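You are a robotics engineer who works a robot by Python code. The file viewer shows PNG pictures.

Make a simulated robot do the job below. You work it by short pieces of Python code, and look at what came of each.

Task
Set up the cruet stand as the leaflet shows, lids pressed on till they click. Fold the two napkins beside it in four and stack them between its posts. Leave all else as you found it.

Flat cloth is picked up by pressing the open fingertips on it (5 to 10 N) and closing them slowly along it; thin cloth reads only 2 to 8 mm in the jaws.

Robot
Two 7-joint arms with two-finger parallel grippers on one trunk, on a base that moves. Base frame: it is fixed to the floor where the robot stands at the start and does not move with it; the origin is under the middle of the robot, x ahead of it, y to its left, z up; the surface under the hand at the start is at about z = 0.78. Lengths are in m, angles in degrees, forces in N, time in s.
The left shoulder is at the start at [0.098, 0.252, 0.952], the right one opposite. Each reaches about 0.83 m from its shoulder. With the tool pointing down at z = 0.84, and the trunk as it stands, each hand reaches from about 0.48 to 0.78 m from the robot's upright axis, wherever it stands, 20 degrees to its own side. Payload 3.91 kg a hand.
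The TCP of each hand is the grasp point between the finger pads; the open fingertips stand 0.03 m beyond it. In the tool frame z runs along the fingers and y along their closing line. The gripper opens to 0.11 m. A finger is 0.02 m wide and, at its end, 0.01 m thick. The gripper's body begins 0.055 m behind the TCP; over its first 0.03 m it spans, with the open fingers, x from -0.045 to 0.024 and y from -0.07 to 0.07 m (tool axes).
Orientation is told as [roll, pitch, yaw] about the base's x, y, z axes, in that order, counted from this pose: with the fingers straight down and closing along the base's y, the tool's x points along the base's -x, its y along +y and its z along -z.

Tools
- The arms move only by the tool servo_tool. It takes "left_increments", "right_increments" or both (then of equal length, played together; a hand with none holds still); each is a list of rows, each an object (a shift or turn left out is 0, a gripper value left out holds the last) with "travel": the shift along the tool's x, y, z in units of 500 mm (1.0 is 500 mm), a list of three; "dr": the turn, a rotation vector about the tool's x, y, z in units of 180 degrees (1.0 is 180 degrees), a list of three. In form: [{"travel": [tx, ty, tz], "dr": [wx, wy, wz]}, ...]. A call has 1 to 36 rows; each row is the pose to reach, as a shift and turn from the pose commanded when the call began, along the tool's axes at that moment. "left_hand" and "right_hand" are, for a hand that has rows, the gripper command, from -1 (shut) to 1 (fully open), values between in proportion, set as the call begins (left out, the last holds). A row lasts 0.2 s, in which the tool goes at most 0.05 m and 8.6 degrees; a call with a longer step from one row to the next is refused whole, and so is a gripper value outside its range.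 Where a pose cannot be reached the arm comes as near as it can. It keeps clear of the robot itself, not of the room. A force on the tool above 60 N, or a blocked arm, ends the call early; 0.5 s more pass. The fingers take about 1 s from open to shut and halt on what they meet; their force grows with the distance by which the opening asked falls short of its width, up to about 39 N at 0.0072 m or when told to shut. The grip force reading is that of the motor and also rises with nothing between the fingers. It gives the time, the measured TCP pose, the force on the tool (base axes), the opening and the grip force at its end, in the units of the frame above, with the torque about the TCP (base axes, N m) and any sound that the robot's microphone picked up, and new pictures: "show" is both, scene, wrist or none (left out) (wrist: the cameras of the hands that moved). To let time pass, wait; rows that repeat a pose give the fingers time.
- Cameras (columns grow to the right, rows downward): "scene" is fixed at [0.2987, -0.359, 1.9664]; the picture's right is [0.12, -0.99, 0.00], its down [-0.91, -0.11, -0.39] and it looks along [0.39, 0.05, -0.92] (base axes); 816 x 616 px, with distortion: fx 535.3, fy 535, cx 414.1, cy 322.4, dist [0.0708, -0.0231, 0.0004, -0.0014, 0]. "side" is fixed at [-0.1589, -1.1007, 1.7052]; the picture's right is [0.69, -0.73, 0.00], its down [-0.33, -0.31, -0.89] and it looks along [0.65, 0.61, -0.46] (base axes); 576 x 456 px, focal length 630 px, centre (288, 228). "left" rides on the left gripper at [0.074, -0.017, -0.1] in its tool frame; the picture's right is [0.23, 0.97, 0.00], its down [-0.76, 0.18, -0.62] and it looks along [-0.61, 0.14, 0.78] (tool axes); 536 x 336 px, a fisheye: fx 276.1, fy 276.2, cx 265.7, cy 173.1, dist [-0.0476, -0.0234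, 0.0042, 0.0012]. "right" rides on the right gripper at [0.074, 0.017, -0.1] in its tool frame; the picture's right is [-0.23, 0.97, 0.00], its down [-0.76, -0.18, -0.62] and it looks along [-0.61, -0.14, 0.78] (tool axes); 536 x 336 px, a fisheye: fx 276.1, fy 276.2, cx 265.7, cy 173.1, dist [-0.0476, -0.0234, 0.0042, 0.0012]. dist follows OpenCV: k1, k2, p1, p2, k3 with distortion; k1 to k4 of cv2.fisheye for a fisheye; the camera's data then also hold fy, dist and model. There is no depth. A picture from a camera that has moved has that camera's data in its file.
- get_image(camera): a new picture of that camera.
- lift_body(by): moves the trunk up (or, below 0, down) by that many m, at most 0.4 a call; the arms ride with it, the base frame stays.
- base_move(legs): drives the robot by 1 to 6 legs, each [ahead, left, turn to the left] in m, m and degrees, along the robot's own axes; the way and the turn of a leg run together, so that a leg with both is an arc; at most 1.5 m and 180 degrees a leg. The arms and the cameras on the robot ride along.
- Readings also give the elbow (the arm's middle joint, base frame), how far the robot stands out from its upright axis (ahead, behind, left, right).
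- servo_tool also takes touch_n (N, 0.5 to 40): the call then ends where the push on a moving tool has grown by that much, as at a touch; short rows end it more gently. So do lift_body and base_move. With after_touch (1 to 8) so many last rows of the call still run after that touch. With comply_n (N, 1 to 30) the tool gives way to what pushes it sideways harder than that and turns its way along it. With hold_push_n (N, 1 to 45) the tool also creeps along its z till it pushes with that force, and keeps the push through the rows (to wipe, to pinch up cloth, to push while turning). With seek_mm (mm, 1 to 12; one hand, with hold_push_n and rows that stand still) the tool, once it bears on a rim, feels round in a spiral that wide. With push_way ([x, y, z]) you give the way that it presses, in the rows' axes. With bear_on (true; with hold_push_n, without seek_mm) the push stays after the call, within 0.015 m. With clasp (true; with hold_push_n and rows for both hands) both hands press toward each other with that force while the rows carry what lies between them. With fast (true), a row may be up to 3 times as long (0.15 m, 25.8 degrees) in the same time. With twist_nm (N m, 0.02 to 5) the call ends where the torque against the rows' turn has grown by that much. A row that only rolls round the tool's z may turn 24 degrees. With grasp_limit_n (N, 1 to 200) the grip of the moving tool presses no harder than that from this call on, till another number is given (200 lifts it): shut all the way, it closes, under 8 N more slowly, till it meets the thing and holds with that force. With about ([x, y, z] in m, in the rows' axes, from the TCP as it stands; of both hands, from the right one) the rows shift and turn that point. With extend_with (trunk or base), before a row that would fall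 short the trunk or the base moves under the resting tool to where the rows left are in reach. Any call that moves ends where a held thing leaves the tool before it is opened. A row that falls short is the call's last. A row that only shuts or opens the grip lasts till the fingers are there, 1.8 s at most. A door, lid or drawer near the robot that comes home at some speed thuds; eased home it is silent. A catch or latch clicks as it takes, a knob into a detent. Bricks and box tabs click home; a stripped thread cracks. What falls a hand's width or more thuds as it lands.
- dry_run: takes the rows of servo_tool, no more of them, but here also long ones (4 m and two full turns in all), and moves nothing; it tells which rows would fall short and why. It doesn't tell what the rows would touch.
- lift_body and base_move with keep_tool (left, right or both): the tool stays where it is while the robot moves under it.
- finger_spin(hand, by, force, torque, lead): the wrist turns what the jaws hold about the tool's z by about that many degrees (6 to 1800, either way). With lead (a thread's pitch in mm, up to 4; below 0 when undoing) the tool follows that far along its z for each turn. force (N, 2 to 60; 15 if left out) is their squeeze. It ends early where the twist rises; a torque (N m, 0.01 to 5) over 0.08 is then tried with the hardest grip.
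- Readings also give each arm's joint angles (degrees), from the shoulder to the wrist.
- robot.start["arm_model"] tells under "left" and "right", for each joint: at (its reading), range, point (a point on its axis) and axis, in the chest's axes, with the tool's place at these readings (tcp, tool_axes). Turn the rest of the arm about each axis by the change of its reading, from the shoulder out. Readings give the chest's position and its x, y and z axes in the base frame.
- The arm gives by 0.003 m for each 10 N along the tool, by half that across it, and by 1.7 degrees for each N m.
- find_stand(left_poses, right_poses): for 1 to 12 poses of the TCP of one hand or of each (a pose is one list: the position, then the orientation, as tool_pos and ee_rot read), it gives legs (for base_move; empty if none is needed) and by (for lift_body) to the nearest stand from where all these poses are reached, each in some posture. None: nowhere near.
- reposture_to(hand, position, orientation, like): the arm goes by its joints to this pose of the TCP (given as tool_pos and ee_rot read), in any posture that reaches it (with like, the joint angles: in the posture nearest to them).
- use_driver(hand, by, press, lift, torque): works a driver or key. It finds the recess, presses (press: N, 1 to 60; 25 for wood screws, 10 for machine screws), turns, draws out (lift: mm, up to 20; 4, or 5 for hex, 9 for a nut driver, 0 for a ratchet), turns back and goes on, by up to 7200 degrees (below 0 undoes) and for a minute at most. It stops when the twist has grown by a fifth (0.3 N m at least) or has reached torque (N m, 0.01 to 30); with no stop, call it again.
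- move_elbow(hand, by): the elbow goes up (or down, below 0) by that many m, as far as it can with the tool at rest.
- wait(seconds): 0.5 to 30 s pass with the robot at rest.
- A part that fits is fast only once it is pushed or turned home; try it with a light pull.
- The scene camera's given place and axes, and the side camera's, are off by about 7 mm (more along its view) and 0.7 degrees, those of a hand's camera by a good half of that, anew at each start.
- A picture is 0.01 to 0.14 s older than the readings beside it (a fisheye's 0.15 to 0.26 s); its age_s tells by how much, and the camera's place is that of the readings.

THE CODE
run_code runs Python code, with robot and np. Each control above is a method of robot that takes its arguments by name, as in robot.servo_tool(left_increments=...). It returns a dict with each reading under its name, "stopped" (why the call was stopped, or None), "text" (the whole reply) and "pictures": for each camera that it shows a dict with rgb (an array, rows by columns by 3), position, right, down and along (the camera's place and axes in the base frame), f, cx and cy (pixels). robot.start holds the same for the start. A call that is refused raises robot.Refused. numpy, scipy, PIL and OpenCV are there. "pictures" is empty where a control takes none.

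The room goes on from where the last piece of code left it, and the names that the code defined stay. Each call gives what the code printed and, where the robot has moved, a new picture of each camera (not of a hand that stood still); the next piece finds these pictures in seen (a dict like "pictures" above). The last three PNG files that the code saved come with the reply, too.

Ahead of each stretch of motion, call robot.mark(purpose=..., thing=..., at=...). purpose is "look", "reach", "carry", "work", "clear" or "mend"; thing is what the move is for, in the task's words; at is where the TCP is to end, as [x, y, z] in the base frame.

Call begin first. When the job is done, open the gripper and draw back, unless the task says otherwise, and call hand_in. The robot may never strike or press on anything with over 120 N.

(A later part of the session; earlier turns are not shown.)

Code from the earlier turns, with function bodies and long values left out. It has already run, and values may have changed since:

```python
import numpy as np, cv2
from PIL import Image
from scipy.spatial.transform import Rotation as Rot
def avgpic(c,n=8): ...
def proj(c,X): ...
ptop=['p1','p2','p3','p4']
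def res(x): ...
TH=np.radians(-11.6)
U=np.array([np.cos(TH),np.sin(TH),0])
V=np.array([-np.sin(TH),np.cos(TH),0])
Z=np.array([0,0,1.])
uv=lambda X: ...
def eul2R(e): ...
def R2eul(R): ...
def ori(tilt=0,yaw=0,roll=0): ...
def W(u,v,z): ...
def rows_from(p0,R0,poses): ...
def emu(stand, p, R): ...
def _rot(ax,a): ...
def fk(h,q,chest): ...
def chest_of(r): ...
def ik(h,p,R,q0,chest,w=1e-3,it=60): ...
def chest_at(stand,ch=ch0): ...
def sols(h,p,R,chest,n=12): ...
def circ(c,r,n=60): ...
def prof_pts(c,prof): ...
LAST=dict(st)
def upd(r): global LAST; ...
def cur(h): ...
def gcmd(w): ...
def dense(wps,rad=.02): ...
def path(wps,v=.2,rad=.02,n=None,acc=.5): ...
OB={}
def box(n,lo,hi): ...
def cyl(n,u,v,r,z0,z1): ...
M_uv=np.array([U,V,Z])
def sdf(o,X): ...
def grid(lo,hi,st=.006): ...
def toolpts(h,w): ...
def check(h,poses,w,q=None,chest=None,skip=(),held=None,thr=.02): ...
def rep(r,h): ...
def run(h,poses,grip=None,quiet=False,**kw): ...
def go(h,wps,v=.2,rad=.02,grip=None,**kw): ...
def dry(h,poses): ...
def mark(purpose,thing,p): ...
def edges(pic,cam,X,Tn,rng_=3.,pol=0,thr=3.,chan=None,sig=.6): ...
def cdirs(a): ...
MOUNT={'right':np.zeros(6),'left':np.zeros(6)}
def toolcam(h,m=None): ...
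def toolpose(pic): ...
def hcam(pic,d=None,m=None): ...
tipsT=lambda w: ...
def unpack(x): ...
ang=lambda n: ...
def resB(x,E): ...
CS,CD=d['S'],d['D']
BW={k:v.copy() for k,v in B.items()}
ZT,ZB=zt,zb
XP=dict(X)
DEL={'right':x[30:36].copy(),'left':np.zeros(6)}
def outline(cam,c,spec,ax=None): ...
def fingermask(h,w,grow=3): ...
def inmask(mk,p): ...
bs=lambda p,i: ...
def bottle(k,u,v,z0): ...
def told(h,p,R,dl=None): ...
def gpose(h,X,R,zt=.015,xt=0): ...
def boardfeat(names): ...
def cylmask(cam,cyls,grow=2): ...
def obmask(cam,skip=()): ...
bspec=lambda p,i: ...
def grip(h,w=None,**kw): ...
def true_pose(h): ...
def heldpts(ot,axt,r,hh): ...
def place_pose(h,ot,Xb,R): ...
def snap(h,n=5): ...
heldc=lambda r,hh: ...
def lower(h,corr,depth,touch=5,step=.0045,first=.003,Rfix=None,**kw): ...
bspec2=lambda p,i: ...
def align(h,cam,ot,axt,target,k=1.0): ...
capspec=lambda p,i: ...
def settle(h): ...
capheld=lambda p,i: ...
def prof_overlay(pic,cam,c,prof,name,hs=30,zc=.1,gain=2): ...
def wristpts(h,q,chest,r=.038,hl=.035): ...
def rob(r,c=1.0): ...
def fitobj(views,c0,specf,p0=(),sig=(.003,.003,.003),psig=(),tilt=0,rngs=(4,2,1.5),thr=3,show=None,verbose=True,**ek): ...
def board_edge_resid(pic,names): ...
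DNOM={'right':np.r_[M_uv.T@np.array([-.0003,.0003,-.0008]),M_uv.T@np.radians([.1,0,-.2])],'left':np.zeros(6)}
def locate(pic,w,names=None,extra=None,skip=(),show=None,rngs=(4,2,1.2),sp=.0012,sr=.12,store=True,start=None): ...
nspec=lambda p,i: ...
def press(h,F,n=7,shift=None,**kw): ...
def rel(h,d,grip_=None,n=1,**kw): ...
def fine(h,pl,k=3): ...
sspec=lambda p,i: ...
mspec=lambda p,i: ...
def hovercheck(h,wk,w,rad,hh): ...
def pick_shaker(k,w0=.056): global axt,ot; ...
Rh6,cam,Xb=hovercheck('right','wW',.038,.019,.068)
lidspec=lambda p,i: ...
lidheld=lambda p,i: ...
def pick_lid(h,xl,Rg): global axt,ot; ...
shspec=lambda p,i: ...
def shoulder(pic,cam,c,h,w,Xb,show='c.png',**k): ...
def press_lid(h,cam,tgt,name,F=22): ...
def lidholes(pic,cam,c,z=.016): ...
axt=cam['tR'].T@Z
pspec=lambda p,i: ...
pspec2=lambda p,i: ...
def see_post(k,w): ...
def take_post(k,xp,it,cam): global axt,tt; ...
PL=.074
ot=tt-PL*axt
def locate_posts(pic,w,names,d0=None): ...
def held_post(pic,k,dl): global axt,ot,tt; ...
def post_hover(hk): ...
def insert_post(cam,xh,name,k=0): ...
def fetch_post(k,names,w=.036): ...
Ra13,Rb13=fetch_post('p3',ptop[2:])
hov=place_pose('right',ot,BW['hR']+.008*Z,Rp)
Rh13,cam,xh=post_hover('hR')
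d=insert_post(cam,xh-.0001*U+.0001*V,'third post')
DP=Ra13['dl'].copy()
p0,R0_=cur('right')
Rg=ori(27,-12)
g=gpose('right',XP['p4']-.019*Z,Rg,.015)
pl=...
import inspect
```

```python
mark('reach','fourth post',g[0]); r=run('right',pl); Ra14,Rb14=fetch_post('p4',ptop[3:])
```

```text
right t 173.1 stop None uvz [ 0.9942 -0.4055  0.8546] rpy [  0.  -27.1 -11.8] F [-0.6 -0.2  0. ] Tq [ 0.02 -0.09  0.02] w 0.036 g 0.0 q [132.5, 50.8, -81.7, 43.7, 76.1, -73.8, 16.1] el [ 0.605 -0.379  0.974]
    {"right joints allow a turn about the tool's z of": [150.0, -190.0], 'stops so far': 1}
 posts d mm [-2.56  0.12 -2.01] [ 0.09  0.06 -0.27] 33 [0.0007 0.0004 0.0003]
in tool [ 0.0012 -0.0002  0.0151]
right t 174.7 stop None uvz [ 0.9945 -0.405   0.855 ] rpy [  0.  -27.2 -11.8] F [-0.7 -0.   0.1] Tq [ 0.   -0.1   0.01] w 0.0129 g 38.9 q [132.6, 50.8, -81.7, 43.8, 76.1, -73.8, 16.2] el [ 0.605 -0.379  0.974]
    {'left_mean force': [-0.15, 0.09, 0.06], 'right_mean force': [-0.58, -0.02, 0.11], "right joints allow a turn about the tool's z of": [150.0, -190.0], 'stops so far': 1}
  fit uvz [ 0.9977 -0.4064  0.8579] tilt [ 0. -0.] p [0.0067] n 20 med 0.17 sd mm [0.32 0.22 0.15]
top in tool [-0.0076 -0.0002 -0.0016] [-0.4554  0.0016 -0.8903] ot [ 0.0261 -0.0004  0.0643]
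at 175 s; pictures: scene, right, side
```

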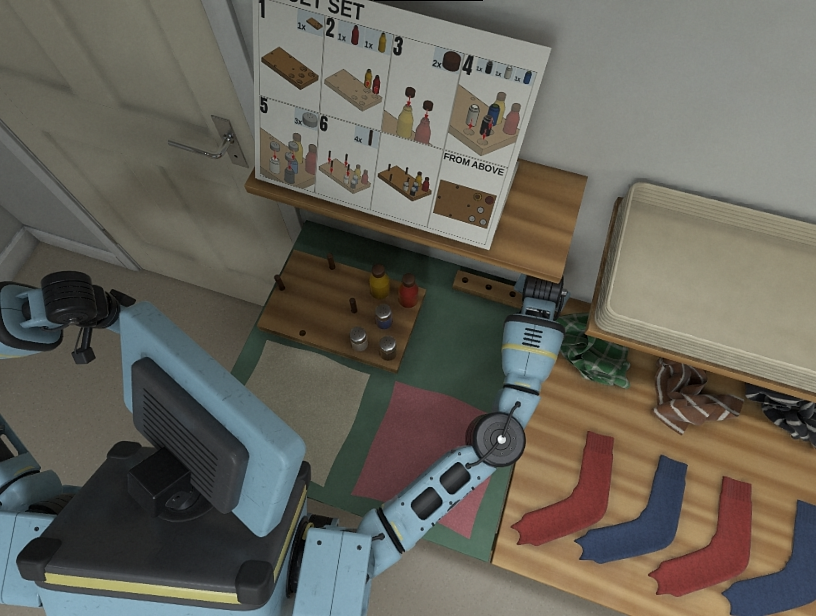

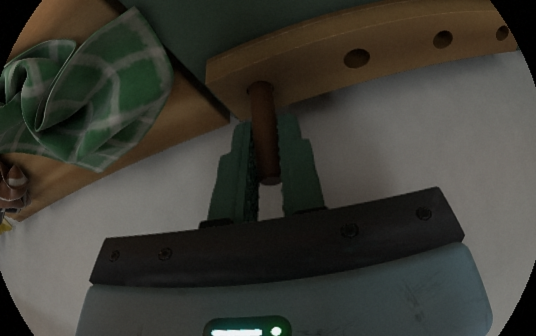

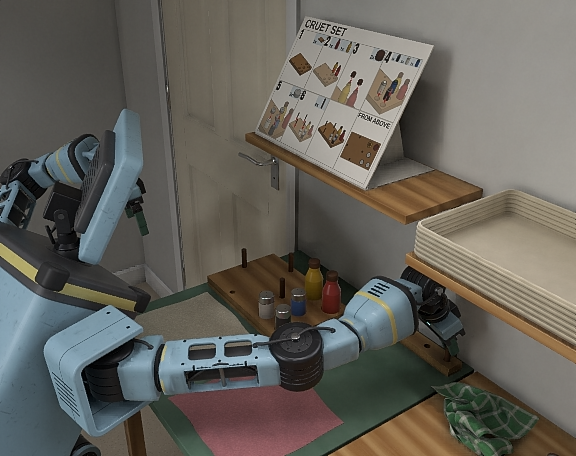

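```python
p0,Rc=cur('right'); DEL['right']=Rh6['dl'].copy()
for yaw in (12,20):
    Rp=ori(27,yaw); hov=place_pose('right',ot,BW['hF']+.008*Z,Rp)
    Rm=ori(27,-2); Rm2=ori(27,yaw-4)
    wps=[(p0,Rc),(p0+.052*Z,Rc),place_pose('right',ot,W(.86,-.25,.872),Rm),place_pose('right',ot,W(.70,-.14,.872),Rm2),place_pose('right',ot,W(.70,0.0,.86),Rp),(hov[0]+.03*Z,hov[1]),hov]
    pl=path(wps,v=.19,rad=.03,acc=.25)
    check('right',fine('right',pl),.014,skip=('p4','rack'),held=heldpts(ot,axt,.007,PL)); dry('right',pl)
    wps=[(p0,Rc),(p0+.052*Z,Rc),place_pose('right',ot,W(.86,-.25,.885),Rm),place_pose('right',ot,W(.76,-.10,.893),Rm2),place_pose('right',ot,W(.735,0.0,.885),Rp),(hov[0]+.035*Z,hov[1]),hov]
    pl=path(wps,v=.19,rad=.03,acc=.25)
    check('right',fine('right',pl),.014,skip=('p4','rack'),held=heldpts(ot,axt,.007,PL)); dry('right',pl)
```

```text
check n=69 ikerr 0.0001 q [140.  24. -85. 108.  76. -93.  82.] | held-board 0.008@68, held-table 0.008@0
every row is in reach
 check n=66 ikerr 0.0001 q [139.  24. -85. 108.  76. -93.  82.] | held-board 0.008@65, held-table 0.008@0, held-W 0.018@47
every row is in reach
 check n=69 ikerr 0.0001 q [139.  26. -85. 109.  77. -89.  74.] | held-board 0.008@68, held-table 0.008@0
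every row is in reach
 check n=66 ikerr 0.0001 q [139.  26. -84. 109.  76. -90.  74.] | held-board 0.008@65, held-table 0.008@0, held-W 0.018@47
every row is in reach
at 175 s; pictures: scene, side
```

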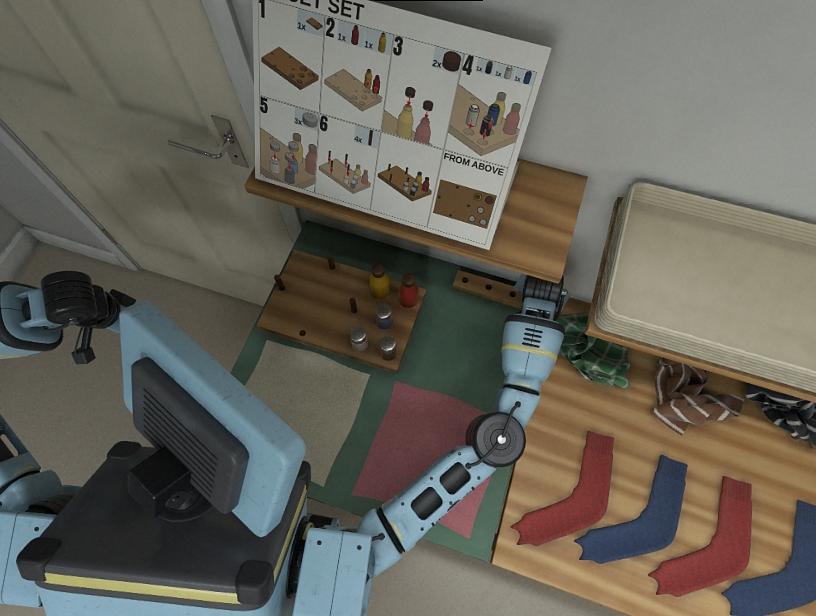

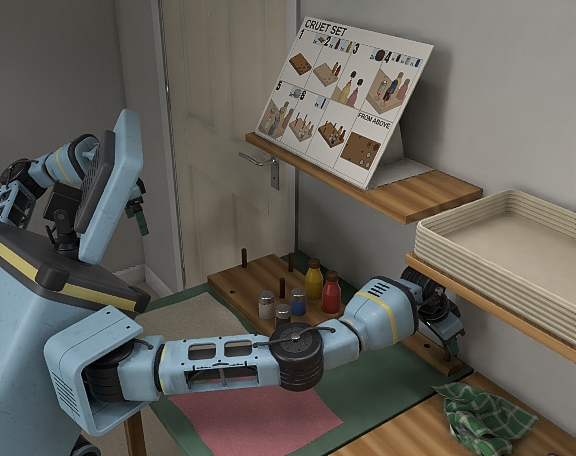

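```python
Rp=ori(27,12); hov=place_pose('right',ot,BW['hF']+.008*Z,Rp); Rm=ori(27,-2); Rm2=ori(27,8)
wps=[(p0,Rc),(p0+.052*Z,Rc),place_pose('right',ot,W(.86,-.25,.872),Rm),place_pose('right',ot,W(.70,-.14,.872),Rm2),place_pose('right',ot,W(.70,0.0,.86),Rp),(hov[0]+.03*Z,hov[1]),hov]
pl=path(wps,v=.19,rad=.03,acc=.25); print(len(pl)); print([np.round(uv(p)-uv(p0),4).tolist() for p,R in pl[:5]])
check('right',fine('right',pl),.014,skip=('p4','rack'),held=heldpts(ot,axt,.007,PL))
mark('carry','fourth post',hov[0]); r=run('right',pl); del OB['p4']
pic,cam,xh=post_hover('hF')
```

```text
23
[[-0.0, 0.0, 0.0047], [-0.0, 0.0001, 0.019], [-0.0021, 0.0023, 0.0424], [-0.021, 0.0232, 0.057], [-0.0454, 0.0503, 0.0631]]
 check n=69 ikerr 0.0001 q [140.  24. -85. 108.  76. -93.  82.] | held-board 0.008@68, held-table 0.008@0
right t 179.6 stop None uvz [0.7334 0.0895 0.8852] rpy [ -0.5 -26.9  12.7] F [-0.9 -0.2  0. ] Tq [ 0.02 -0.11  0.  ] w 0.0129 g 39.1 q [139.4, 23.8, -85.4, 107.9, 75.8, -92.5, 82.0] el [ 0.654 -0.234  1.019]
    {"right joints allow a turn about the tool's z of": [100.0, -250.0], 'stops so far': 1}
 settled by mm [ 0.2  0.4 -0. ] deg 0.04
 locate d mm [-0.18  1.64  0.14] deg [ 0.14  0.08 -0.15] sd [0.28 0.29 0.27] {'wW': (2, 0.43), 'hF': (5, 0.15), 'back': (6, 0.31), 'right': (4, 0.25), 'left': (22, 0.11)}
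off [-1.3868  0.8218  7.3466] [0.0032 0.0075 1.    ]
  fit uvz [0.7405 0.0914 0.8091] tilt [-0. -0.] p [0.0075] n 18 med 0.08 sd mm [0.18 0.09 0.05]
hole vs model [0.273  0.174  0.0006]
at 180 s; pictures: scene, right, side, a.png, b.png
```

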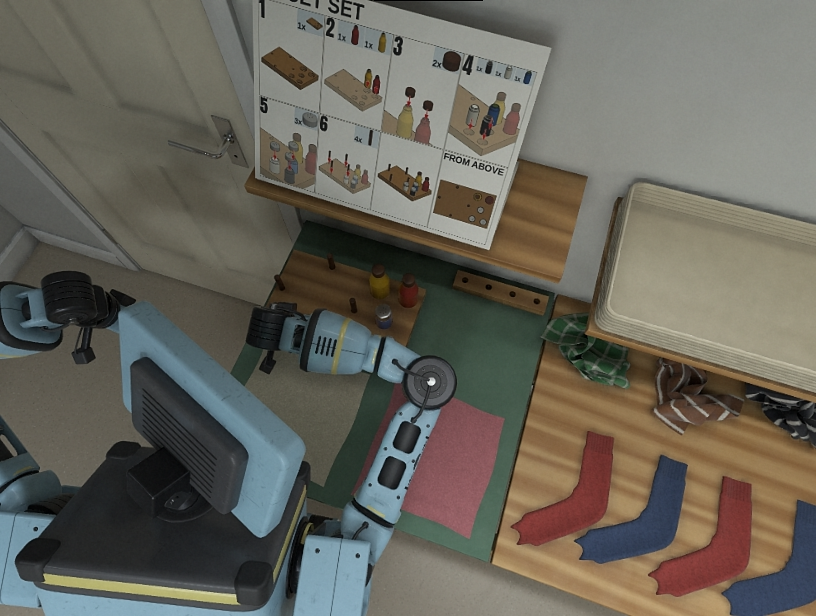

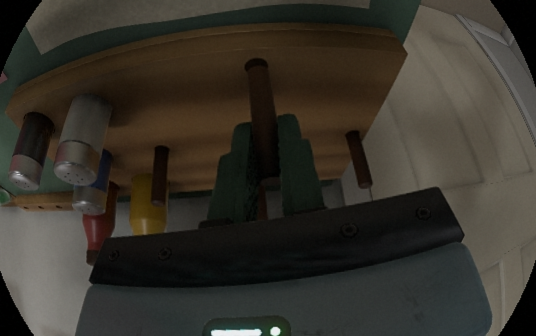

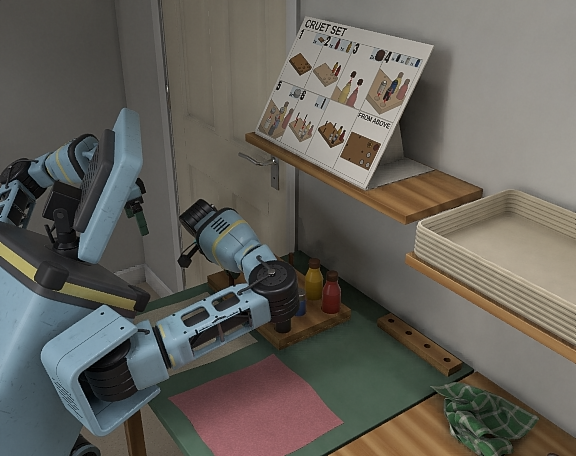

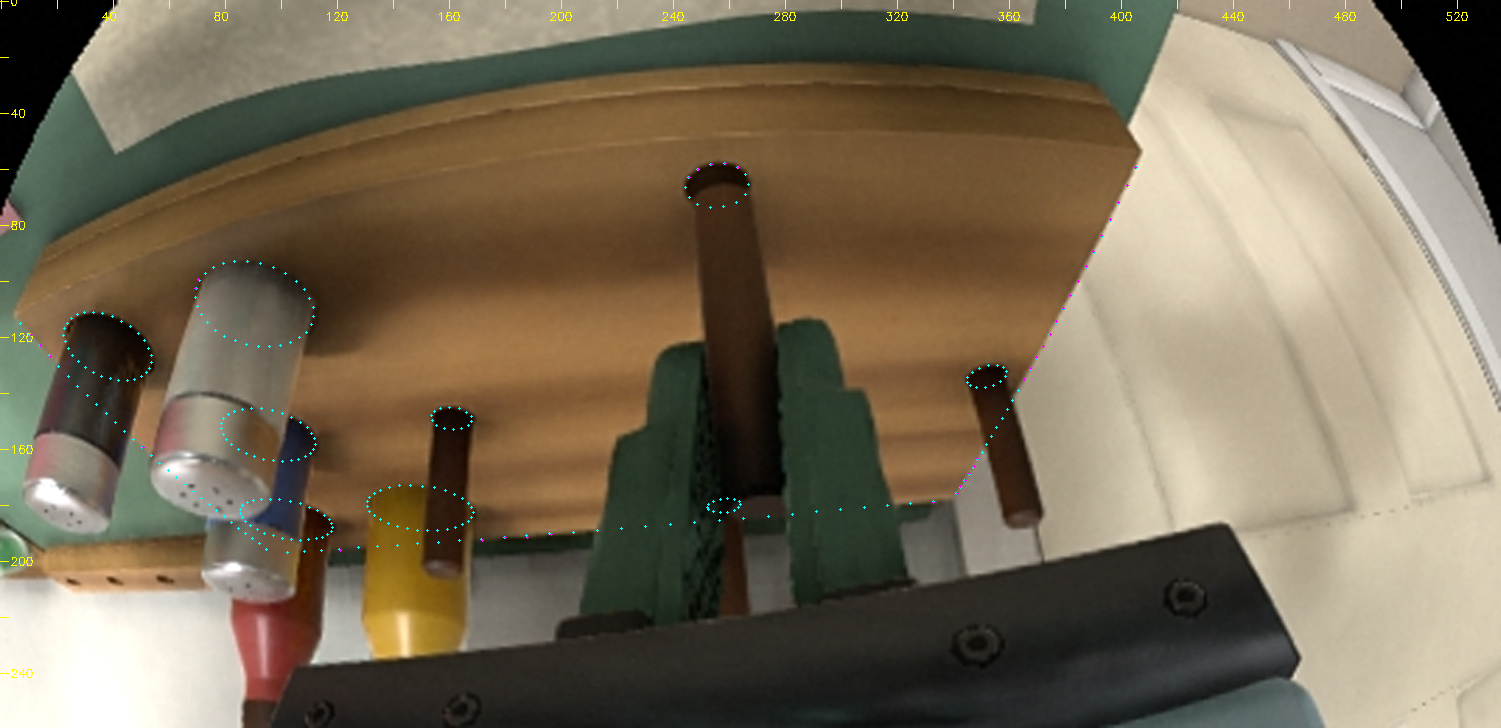

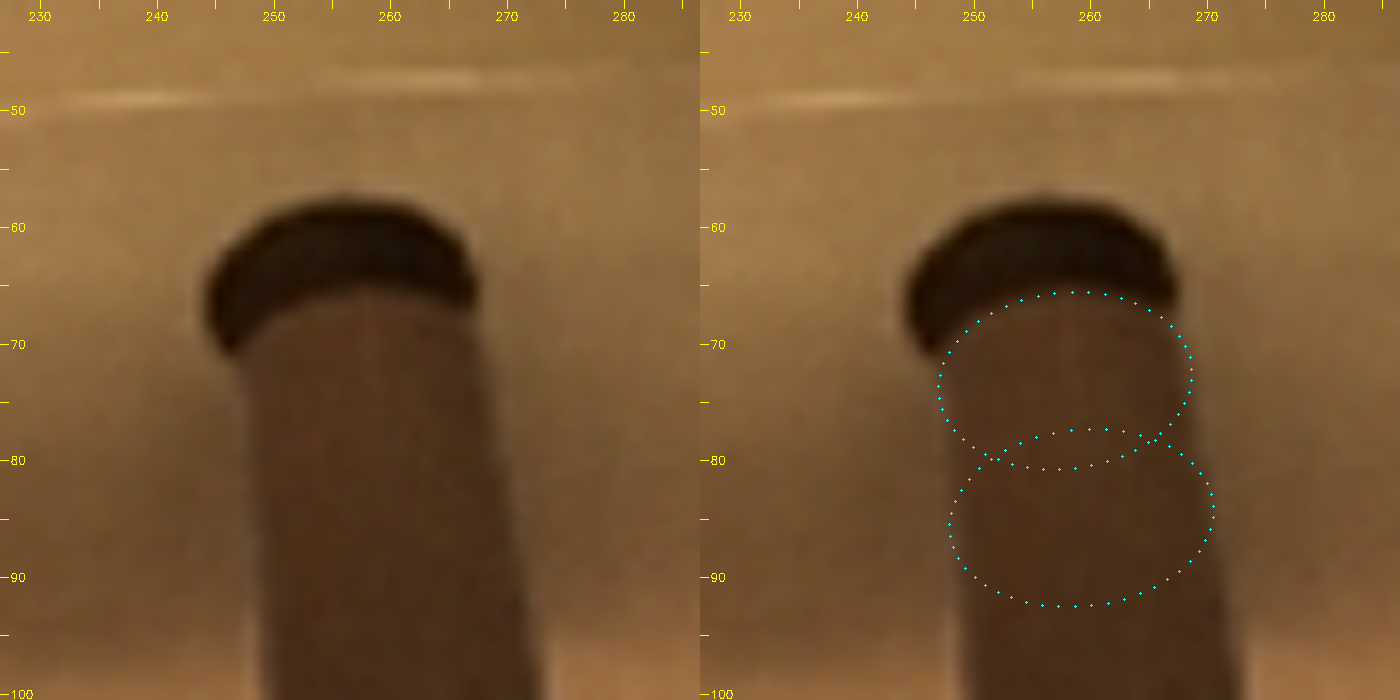

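```python
d=insert_post(cam,xh,'fourth post')
```

```text
[ 0.0015 -0.0006  0.    ] 0.00734590974947269
right t 182.6 stop stopped in row 9 (right hand): the force on the tool changed by as much as was asked; the commanded pose now lies on the row's line, as far along as the tool got uvz [0.7347 0.0891 0.8591] rpy [ -0.4 -27.2  12.7] F [-0.9 -0.1  1.1] Tq [-0.   -0.08 -0.01] w 0.0129 g 38.4 q [137.7, 24.2, -87.8, 109.2, 73.0, -90.3, 83.4] el [ 0.656 -0.236  1.007]
    {"right joints allow a turn about the tool's z of": [100.0, -260.0], 'stops so far': 1, 'stopped in row 9 (right hand)': "the force on the tool changed by as much as was asked; the commanded pose now lies on the row's line, as far along as the tool got"}
   sank mm 26.4
depth mm 19.015682548974233
at 183 s; pictures: scene, right, side
```

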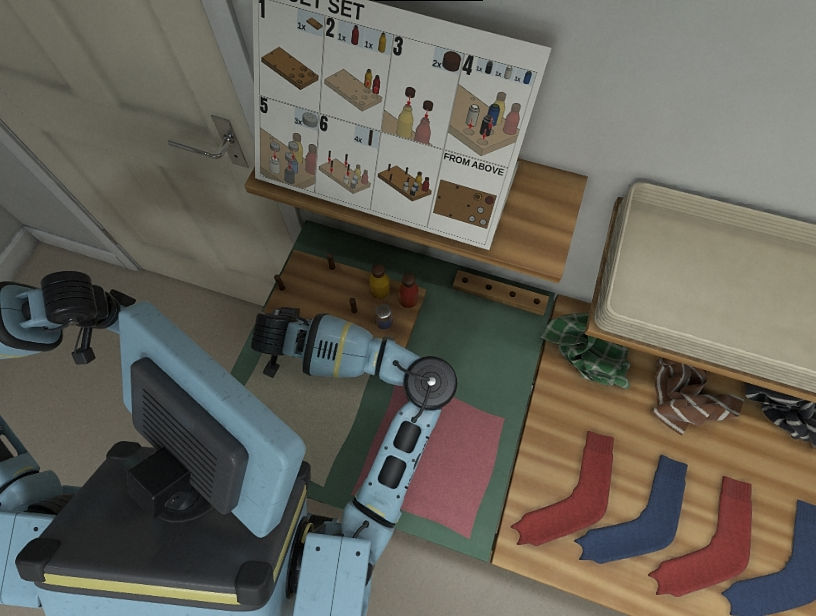

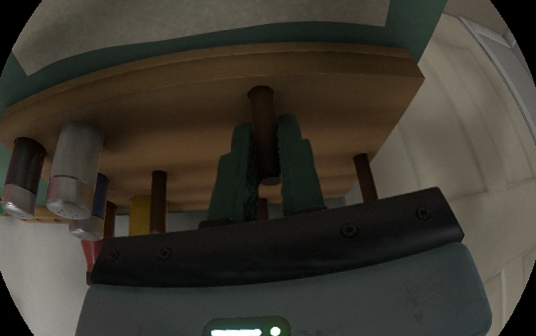

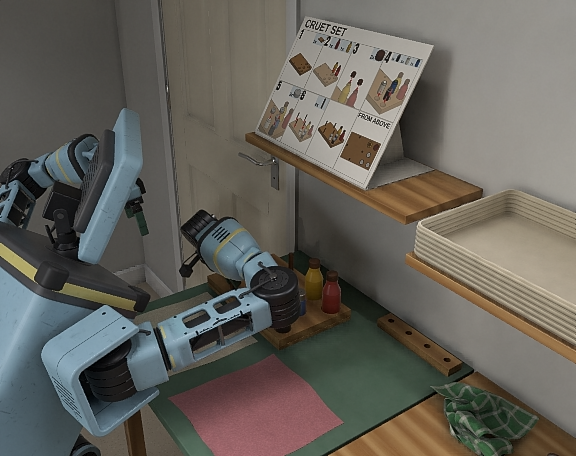

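```python
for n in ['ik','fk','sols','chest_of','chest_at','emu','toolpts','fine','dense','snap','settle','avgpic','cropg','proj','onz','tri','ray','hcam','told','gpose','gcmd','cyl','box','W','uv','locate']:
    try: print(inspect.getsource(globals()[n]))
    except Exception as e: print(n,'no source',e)
print({k:v for k,v in LAST.items() if k!='text'})
print(MOUNT, DEL, DNOM)
```

```text
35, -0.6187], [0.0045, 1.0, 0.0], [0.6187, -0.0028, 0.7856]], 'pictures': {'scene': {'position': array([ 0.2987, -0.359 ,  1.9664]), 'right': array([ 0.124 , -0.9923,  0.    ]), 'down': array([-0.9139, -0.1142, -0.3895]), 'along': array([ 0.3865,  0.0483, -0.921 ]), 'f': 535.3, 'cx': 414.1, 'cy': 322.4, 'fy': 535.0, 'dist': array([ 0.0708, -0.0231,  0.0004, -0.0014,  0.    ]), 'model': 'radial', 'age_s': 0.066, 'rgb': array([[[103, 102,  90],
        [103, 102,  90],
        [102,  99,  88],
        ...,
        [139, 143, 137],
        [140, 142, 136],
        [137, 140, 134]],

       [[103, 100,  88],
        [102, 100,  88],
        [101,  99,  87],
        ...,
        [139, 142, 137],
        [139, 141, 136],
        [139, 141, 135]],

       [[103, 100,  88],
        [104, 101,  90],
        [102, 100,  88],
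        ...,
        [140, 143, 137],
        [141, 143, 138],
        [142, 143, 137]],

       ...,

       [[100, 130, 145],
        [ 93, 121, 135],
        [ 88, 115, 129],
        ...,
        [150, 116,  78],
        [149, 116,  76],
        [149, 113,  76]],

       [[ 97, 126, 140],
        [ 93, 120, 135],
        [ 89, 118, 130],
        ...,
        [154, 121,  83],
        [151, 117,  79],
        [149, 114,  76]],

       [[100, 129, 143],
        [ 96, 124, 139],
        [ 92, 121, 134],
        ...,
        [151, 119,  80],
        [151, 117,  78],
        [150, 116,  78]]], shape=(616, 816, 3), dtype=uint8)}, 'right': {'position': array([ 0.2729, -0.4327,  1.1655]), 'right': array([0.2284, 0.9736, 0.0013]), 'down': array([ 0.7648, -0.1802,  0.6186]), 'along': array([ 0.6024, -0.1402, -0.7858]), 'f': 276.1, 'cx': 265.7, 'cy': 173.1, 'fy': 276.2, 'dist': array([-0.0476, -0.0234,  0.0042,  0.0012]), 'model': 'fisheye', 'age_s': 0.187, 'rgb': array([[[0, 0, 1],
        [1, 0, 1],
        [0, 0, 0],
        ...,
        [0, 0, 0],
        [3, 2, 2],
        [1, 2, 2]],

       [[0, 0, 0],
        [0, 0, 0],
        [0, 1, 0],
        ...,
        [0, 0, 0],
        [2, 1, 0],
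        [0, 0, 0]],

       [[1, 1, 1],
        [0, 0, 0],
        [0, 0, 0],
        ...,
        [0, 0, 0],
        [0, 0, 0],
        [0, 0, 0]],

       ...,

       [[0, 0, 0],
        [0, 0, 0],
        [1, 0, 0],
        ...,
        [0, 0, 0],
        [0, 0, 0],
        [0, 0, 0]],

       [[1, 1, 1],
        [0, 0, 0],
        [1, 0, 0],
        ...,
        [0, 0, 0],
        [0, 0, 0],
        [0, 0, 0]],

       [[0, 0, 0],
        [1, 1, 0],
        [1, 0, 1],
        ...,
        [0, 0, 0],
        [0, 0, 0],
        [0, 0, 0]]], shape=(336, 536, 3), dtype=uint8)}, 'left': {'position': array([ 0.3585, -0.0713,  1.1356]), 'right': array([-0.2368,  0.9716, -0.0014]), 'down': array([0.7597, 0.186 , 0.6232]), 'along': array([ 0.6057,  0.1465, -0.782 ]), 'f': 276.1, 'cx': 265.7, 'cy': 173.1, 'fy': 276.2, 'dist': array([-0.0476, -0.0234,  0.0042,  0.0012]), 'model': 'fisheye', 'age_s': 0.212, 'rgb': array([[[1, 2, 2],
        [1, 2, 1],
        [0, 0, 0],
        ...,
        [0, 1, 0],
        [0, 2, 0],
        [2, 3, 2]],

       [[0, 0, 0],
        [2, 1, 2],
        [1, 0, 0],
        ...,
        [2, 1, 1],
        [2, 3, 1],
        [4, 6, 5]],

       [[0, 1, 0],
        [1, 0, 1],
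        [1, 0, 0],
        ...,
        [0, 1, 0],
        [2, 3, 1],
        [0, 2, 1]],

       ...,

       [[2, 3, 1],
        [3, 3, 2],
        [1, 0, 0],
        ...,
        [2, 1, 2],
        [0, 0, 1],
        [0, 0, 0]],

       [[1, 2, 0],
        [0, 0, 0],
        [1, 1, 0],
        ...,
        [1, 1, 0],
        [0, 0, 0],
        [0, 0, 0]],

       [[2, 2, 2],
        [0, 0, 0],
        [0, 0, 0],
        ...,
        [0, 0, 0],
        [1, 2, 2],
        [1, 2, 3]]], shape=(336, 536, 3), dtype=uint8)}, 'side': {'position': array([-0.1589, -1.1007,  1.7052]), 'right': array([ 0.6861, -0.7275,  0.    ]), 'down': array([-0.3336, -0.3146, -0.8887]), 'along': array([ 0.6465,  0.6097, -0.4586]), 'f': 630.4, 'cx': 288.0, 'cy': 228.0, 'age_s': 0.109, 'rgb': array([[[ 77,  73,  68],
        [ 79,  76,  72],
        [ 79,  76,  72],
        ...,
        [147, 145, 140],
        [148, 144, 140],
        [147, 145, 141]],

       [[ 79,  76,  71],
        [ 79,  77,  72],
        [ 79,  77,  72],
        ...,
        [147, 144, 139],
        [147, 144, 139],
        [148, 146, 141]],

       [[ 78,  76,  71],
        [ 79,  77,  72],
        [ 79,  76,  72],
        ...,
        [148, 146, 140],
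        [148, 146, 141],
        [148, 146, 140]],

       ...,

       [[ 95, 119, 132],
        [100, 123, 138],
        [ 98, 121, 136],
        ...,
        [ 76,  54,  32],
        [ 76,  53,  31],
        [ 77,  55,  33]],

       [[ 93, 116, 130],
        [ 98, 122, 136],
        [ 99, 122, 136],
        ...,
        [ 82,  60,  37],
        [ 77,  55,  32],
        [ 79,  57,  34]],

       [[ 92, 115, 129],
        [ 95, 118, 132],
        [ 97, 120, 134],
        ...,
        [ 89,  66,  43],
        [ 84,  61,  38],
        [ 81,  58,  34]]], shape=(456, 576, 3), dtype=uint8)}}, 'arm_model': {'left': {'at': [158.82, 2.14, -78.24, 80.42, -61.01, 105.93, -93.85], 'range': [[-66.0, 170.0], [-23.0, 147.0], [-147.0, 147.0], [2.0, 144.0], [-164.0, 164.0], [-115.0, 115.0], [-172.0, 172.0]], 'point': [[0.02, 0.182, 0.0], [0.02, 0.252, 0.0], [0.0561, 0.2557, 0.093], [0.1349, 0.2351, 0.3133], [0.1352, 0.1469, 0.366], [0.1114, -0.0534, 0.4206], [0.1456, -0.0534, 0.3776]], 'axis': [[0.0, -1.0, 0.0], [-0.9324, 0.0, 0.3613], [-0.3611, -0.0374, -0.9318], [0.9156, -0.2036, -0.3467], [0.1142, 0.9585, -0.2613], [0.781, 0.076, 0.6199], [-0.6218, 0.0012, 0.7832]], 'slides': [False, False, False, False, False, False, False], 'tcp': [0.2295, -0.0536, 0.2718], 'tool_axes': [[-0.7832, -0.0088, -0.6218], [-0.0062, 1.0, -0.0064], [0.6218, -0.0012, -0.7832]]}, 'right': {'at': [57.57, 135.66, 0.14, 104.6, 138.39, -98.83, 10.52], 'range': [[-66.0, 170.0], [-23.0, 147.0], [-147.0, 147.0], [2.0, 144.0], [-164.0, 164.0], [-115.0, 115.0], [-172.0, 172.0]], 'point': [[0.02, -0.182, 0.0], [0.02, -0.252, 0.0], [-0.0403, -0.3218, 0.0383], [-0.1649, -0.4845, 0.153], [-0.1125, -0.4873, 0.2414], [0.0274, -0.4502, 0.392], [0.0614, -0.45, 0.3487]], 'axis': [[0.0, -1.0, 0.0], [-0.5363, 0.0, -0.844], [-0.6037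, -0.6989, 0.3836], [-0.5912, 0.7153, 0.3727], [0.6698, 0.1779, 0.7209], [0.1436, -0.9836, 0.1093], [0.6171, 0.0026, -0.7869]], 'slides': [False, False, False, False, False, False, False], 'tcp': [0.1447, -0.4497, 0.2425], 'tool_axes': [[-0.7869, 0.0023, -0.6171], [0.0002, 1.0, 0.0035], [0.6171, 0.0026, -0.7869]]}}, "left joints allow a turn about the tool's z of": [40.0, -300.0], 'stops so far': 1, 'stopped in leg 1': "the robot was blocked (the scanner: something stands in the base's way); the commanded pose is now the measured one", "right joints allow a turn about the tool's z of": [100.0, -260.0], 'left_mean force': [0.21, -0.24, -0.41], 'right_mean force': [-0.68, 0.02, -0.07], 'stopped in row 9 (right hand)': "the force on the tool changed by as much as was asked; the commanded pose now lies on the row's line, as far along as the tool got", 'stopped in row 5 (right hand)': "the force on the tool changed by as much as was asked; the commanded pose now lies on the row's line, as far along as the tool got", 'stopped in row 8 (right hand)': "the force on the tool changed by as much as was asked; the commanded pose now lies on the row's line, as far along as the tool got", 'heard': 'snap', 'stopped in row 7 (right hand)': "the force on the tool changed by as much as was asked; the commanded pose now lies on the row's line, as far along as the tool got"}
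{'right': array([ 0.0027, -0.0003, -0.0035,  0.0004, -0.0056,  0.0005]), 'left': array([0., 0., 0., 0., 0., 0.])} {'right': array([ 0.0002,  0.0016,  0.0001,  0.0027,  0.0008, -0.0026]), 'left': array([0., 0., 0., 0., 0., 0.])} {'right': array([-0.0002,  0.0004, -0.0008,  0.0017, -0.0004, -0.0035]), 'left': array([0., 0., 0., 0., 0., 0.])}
at 183 s; pictures: none, as the robot has not moved
```

```python
def oriT(tilt,yaw,lean=0):
    # yaw about the vertical first, then tilt (>0 fingers toward the wall) about the table's v axis; lean>0 fingers toward +v
    return Rot.from_rotvec(np.radians(lean)*U).as_matrix()@Rot.from_rotvec(-np.radians(tilt)*V).as_matrix()@ori(0,yaw)
print(M_uv@oriT(20,90)[:,2], M_uv@oriT(0,90)[:,0], M_uv@oriT(0,90,10)[:,2])
def tipT(u,v,z,R): return (W(u,v,z)-.03*R[:,2],R)
def track(h,keys,q,chest,n=6):
    out=[]
    for (p0,R0),(p1,R1) in zip(keys[:-1],keys[1:]):
        for s in np.linspace(0,1,n+1)[1:]:
            R=R0@Rot.from_rotvec(Rot.from_matrix(R0.T@R1).as_rotvec()*s).as_matrix()
            q,e=ik(h,p0+(p1-p0)*s,R,q,chest)
        out.append((q.copy(),e))
    return out
for stand in [(0.03,-.11,0),(0.0,-.11,0)]:
  ch=chest_at(stand)
  for h,yaws,sg in (('left',(-90,90),1),('right',(90,-90),-1)):
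    for yaw in yaws:
        q0=np.array(LAST[h+'_joint angles']); s0=fk(h,q0,ch)[:2]
        keys=[s0]
        for vc in (.047,-.273):
            v=vc+sg*.1
            keys+=[tipT(.572,v,ZT+.05,oriT(0,yaw*.99)),tipT(.572,v,ZT,oriT(0,yaw)),tipT(.68,v,ZT+.15,oriT(10,yaw)),tipT(.55,v,ZT+.01,oriT(25,yaw))]
        print(stand,h,yaw)
        for q,e in track(h,keys,q0,ch): print('   ',q.round(0),round(e,4))
```

```text
[ 0.342   0.     -0.9397] [ 0. -1.  0.] [-0.      0.1736 -0.9848]
(0.03, -0.11, 0) left -90
    [ 133.   52.  -79.  114.  -85.  104. -171.] 0.1343
    [ 169.   37. -139.  125.  -99.   58. -171.] 0.1085
    [ 169.   38. -122.  110. -100.   69. -171.] 0.152
    [ 169.   48. -135.  135. -116.   64. -171.] 0.0463
    [ 132.   10.  -79.   84.  -92.  100. -171.] 0.097
    [ 126.   13.  -79.   86.  -98.   98. -171.] 0.1258
    [ 143.   11.  -79.   74. -101.   94. -171.] 0.1651
    [ 147.    3. -102.  100.  -99.   79. -171.] 0.0
(0.03, -0.11, 0) left 90
    [141.  49. -91. 101. -80.  97. -38.] 0.0
    [137.  50. -93. 103. -84.  92. -37.] 0.0001
    [148.  36. -89.  74. -84.  99. -52.] 0.0
    [ 138.   61.  -94.  129. -107.   81.  -21.] 0.0
    [139.  -0. -88.  72. -80.  95. -18.] 0.0001
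    [135.   0. -91.  75. -83.  91. -16.] 0.0001
    [148. -15. -88.  31. -84.  98. -43.] 0.0
    [ 143.    4.  -98.  100. -102.   83.    8.] 0.0
(0.03, -0.11, 0) right 90
    [138.   1. -86.  73.  98. -97. -16.] 0.0
    [133.   1. -89.  76.  95. -93. -16.] 0.0001
    [147. -13. -85.  34.  93. -99. -42.] 0.0
    [140.   5. -95. 101.  76. -86.   8.] 0.0
    [142.  49. -91. 101. 100. -97. -37.] 0.0
    [137.  50. -94. 103.  96. -92. -37.] 0.0001
    [148.  36. -89.  74.  96. -99. -52.] 0.0
    [139.  62. -95. 129.  73. -81. -22.] 0.0
(0.03, -0.11, 0) right -90
    [ 133.    0.  -79.   73.   91. -102.  163.] 0.0
    [128.   1. -82.  76.  88. -98. 164.] 0.0001
    [ 145.  -14.  -79.   34.   86. -101.  138.] 0.0
    [ 110.    0.  -66.  101.   48. -114.  171.] 0.0045
    [ 119.   45.  -60.  101.   87. -114.  142.] 0.0001
    [ 114.   47.  -62.  103.   84. -109.  143.] 0.0001
    [ 133.   33.  -61.   74.   77. -113.  127.] 0.0
    [109.  59. -60. 129.  67. -96. 153.] 0.0
(0.0, -0.11, 0) left -90
    [ 169.   39. -130.  120.  -94.   66. -171.] 0.128
    [ 169.   34. -142.  120. -101.   53. -171.] 0.1158
    [ 169.   36. -126.  105. -103.   63. -171.] 0.1588
    [ 169.   44. -138.  130. -117.   59. -171.] 0.0508
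    [ 125.   10.  -69.   79.  -99.  105. -171.] 0.1375
    [ 121.    5.  -72.   86. -109.  102. -171.] 0.1009
    [ 142.    5.  -81.   76. -109.   89. -171.] 0.138
    [ 169.   -4. -129.   96.  -78.   51. -171.] 0.0501
(0.0, -0.11, 0) left 90
    [141.  45. -91.  93. -81.  97. -42.] 0.0
    [136.  46. -93.  95. -84.  92. -41.] 0.0001
    [147.  31. -89.  63. -85.  98. -57.] 0.0
    [ 138.   59.  -94.  123. -107.   80.  -24.] 0.0
    [139.  -3. -89.  63. -81.  95. -24.] 0.0
    [135.  -2. -91.  66. -83.  91. -22.] 0.0001
    [148. -16. -89.  23. -84.  97. -49.] 0.0603
    [ 143.    3.  -99.   95. -101.   81.    3.] 0.0
(0.0, -0.11, 0) right 90
    [138.  -2. -86.  64.  97. -97. -22.] 0.0
    [133.  -1. -89.  67.  94. -93. -22.] 0.0001
    [147. -15. -87.  25.  93. -98. -48.] 0.0458
    [140.   4. -97.  96.  76. -84.   3.] 0.0
    [142.  46. -93.  93. 100. -96. -41.] 0.0
    [138.  47. -96.  95.  97. -91. -42.] 0.0001
    [149.  31. -91.  63.  96. -98. -58.] 0.0
    [140.  59. -97. 123.  74. -78. -25.] 0.0
(0.0, -0.11, 0) right -90
    [ 133.   -2.  -79.   64.   90. -102.  156.] 0.0
    [129.  -1. -82.  67.  87. -98. 158.] 0.0001
    [146. -15. -80.  25.  86. -99. 131.] 0.0477
    [ 115.    1.  -69.   96.   51. -109.  170.] 0.0001
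    [ 120.   42.  -60.   93.   84. -114.  138.] 0.0001
    [ 115.   43.  -62.   95.   81. -109.  138.] 0.0001
    [ 134.   28.  -62.   63.   74. -111.  121.] 0.0
    [109.  56. -60. 123.  66. -95. 149.] 0.0
at 183 s; pictures: none, as the robot has not moved
```

```python
p0,Rc=cur('right'); pe=p0+.072*Z-.015*U
mark('clear','fourth post',pe); grip('right',.036)
cyl('PF',.7405,.0914,.008,ZB,.865)
p0,Rc=cur('right'); pl=path([(p0,Rc),(p0+.045*Z-.002*U,Rc),(pe,Rc)],v=.15,rad=.02,acc=.4)
check('right',fine('right',pl),.036); r=run('right',pl)
x,y,hd=LAST['robot x, y, heading']; tgt=W(.05,-.11,0); dth=np.degrees(TH)-hd
ch_=Rot.from_euler('z',-hd-dth/2,degrees=True).apply(tgt-np.array([x,y,0])); print(ch_,dth)
Rz0=Rot.from_euler('z',dth,degrees=True); pr=tgt+Rz0.apply(cur('right')[0]-np.array([x,y,0])); print(uv(pr))
mark('reach','beige napkin',pr)
r=upd(robot.base_move(legs=[[float(ch_[0]),float(ch_[1]),float(dth)]])); print(r['stopped'],r['robot x, y, heading'],uv(np.r_[r['robot x, y, heading'][:2],0])); rep(r,'right'); rep(r,'left')
```

```text
right t 183.1 stop None uvz [0.7347 0.0892 0.8584] rpy [ -0.5 -27.2  12.7] F [-0.6 -0.  -0.2] Tq [ 0.   -0.1  -0.01] w 0.036 g 0.1 q [137.6, 24.2, -87.8, 109.3, 73.0, -90.3, 83.5] el [ 0.657 -0.237  1.007]
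    {'left_mean force': [-0.15, 0.03, -0.09], 'right_mean force': [-0.69, 0.04, 0.19], "right joints allow a turn about the tool's z of": [100.0, -260.0], 'stops so far': 1}
 check n=15 ikerr 0.0001 q [144.  23. -82. 107.  81. -96.  82.] | fing-PF 0.009@0, fing-board 0.020@0
right t 184.6 stop None uvz [0.7203 0.0892 0.9311] rpy [ -0.6 -27.3  12.6] F [-0.7  0.1 -0.2] Tq [ 0.   -0.11 -0.01] w 0.036 g 0.0 q [144.1, 23.1, -82.4, 107.3, 80.9, -95.9, 81.9] el [ 0.649 -0.231  1.045]
    {"right joints allow a turn about the tool's z of": [90.0, -250.0], 'stops so far': 1}
[-0.149  -0.1327  0.    ] -11.4
[ 0.585  -0.1645  0.9311]
None [0.0305, -0.1173, -11.6] [ 0.0535 -0.1088  0.    ]
right t 186.8 stop None uvz [ 0.5887 -0.1608  0.9309] rpy [ -0.6 -26.9   1.5] F [-0.6 -0.1 -0.4] Tq [ 0.01 -0.11  0.01] w 0.036 g 0.1 q [144.0, 23.0, -82.4, 107.1, 81.1, -96.0, 81.7] el [ 0.456 -0.462  1.045]
    {'stops so far': 1}
left t 186.8 stop None uvz [0.5283 0.1265 0.9602] rpy [  0.  -10.  -16.3] F [-0.2  0.2  0.1] Tq [-0.02 -0.02  0.03] w 0.1099 g 0.2 q [147.1, 52.1, -77.5, 114.6, -74.9, 102.9, -130.9] el [0.362 0.39  1.035]
    {'stops so far': 1}
at 187 s; pictures: scene, right, left, side
```

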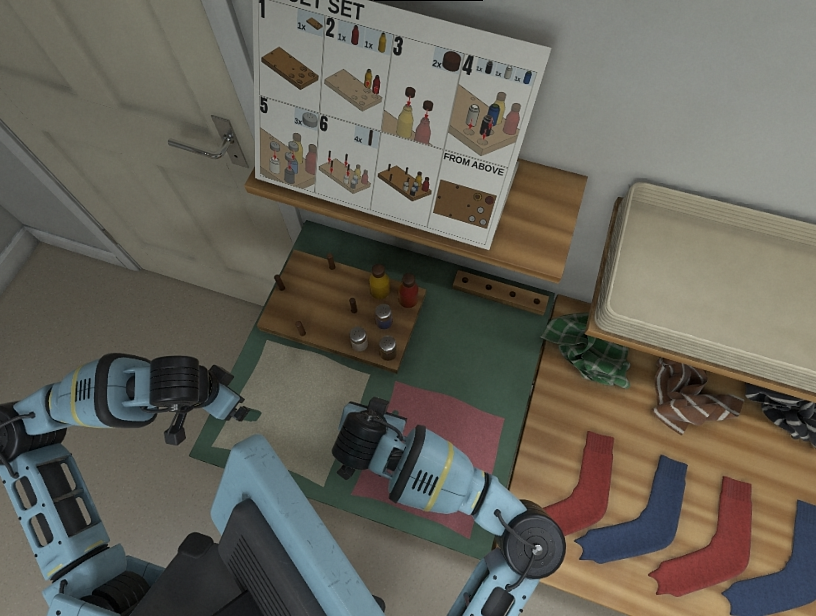

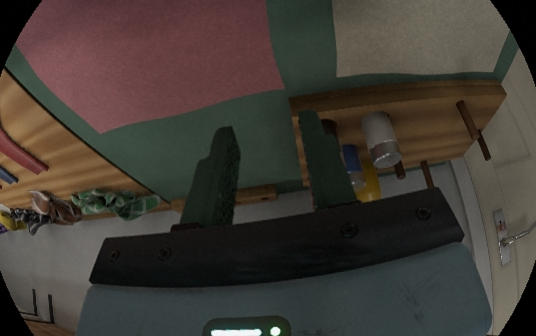

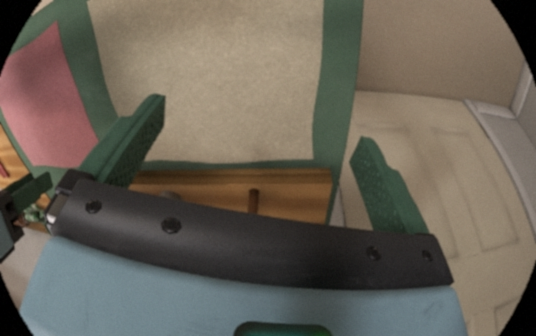

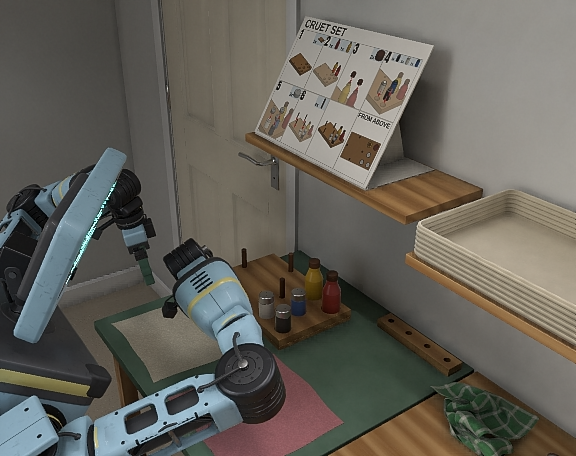

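```python
def topview(cam,img,u0,u1,v0,v1,z,name=None,res=.0005,gain=1.3,gridstep=.02,marks=()):
    us=np.arange(u1,u0,-res); vs=np.arange(v1,v0,-res); UU,VV=np.meshgrid(us,vs,indexing='ij')
    X=UU[...,None]*U+VV[...,None]*V+z*Z; px=proj(cam,X.reshape(-1,3)).reshape(*UU.shape,2).astype(np.float32)
    im=cv2.remap(img,px[...,0],px[...,1],cv2.INTER_CUBIC); raw=im.copy(); im=np.clip(im.astype(float)*gain,0,255).astype(np.uint8)
    if gridstep:
        for u in np.arange(np.ceil(u0/gridstep)*gridstep,u1,gridstep):
            y=int(round((u1-u)/res)); cv2.putText(im,'%.2f'%u,(2,y+4),0,.36,(255,255,0),1)
            for v in np.arange(np.ceil(v0/gridstep)*gridstep,v1,gridstep):
                x=int(round((v1-v)/res)); cv2.circle(im,(x,y),1,(255,255,0),-1)
        for v in np.arange(np.ceil(v0/gridstep)*gridstep,v1,gridstep):
            x=int(round((v1-v)/res)); cv2.putText(im,'%.2f'%v,(x-14,11),0,.33,(255,255,0),1)
    for u,v in marks: cv2.drawMarker(im,(int(round((v1-v)/res)),int(round((u1-u)/res))),(255,0,0),0,12,1)
    if name: Image.fromarray(im).save(name)
    return raw,us,vs
S1=avgpic('scene',10); D1=avgpic('side',10)
raw,us,vs=topview(CS,S1['rgb'],.39,.76,-.46,.24,ZT+.001,'a.png')
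pr_=snap('right'); cam=locate(pr_,.036,show='b.png')
pL=snap('left'); _=topview(hcam(pL),pL['rgb'],.39,.76,-.2,.24,ZT+.001,'c.png',gain=1.1)
```

```text
locate d mm [-0.57  1.57  0.12] deg [ 0.2  -0.   -0.16] sd [1.03 0.52 0.74] {'back': (9, 0.33), 'right': (30, 0.14), 'left': (22, 0.07)}
 settled by mm [ 0.   0.3 -0. ] deg 0.19
at 187 s; pictures: a.png, b.png, c.png
```

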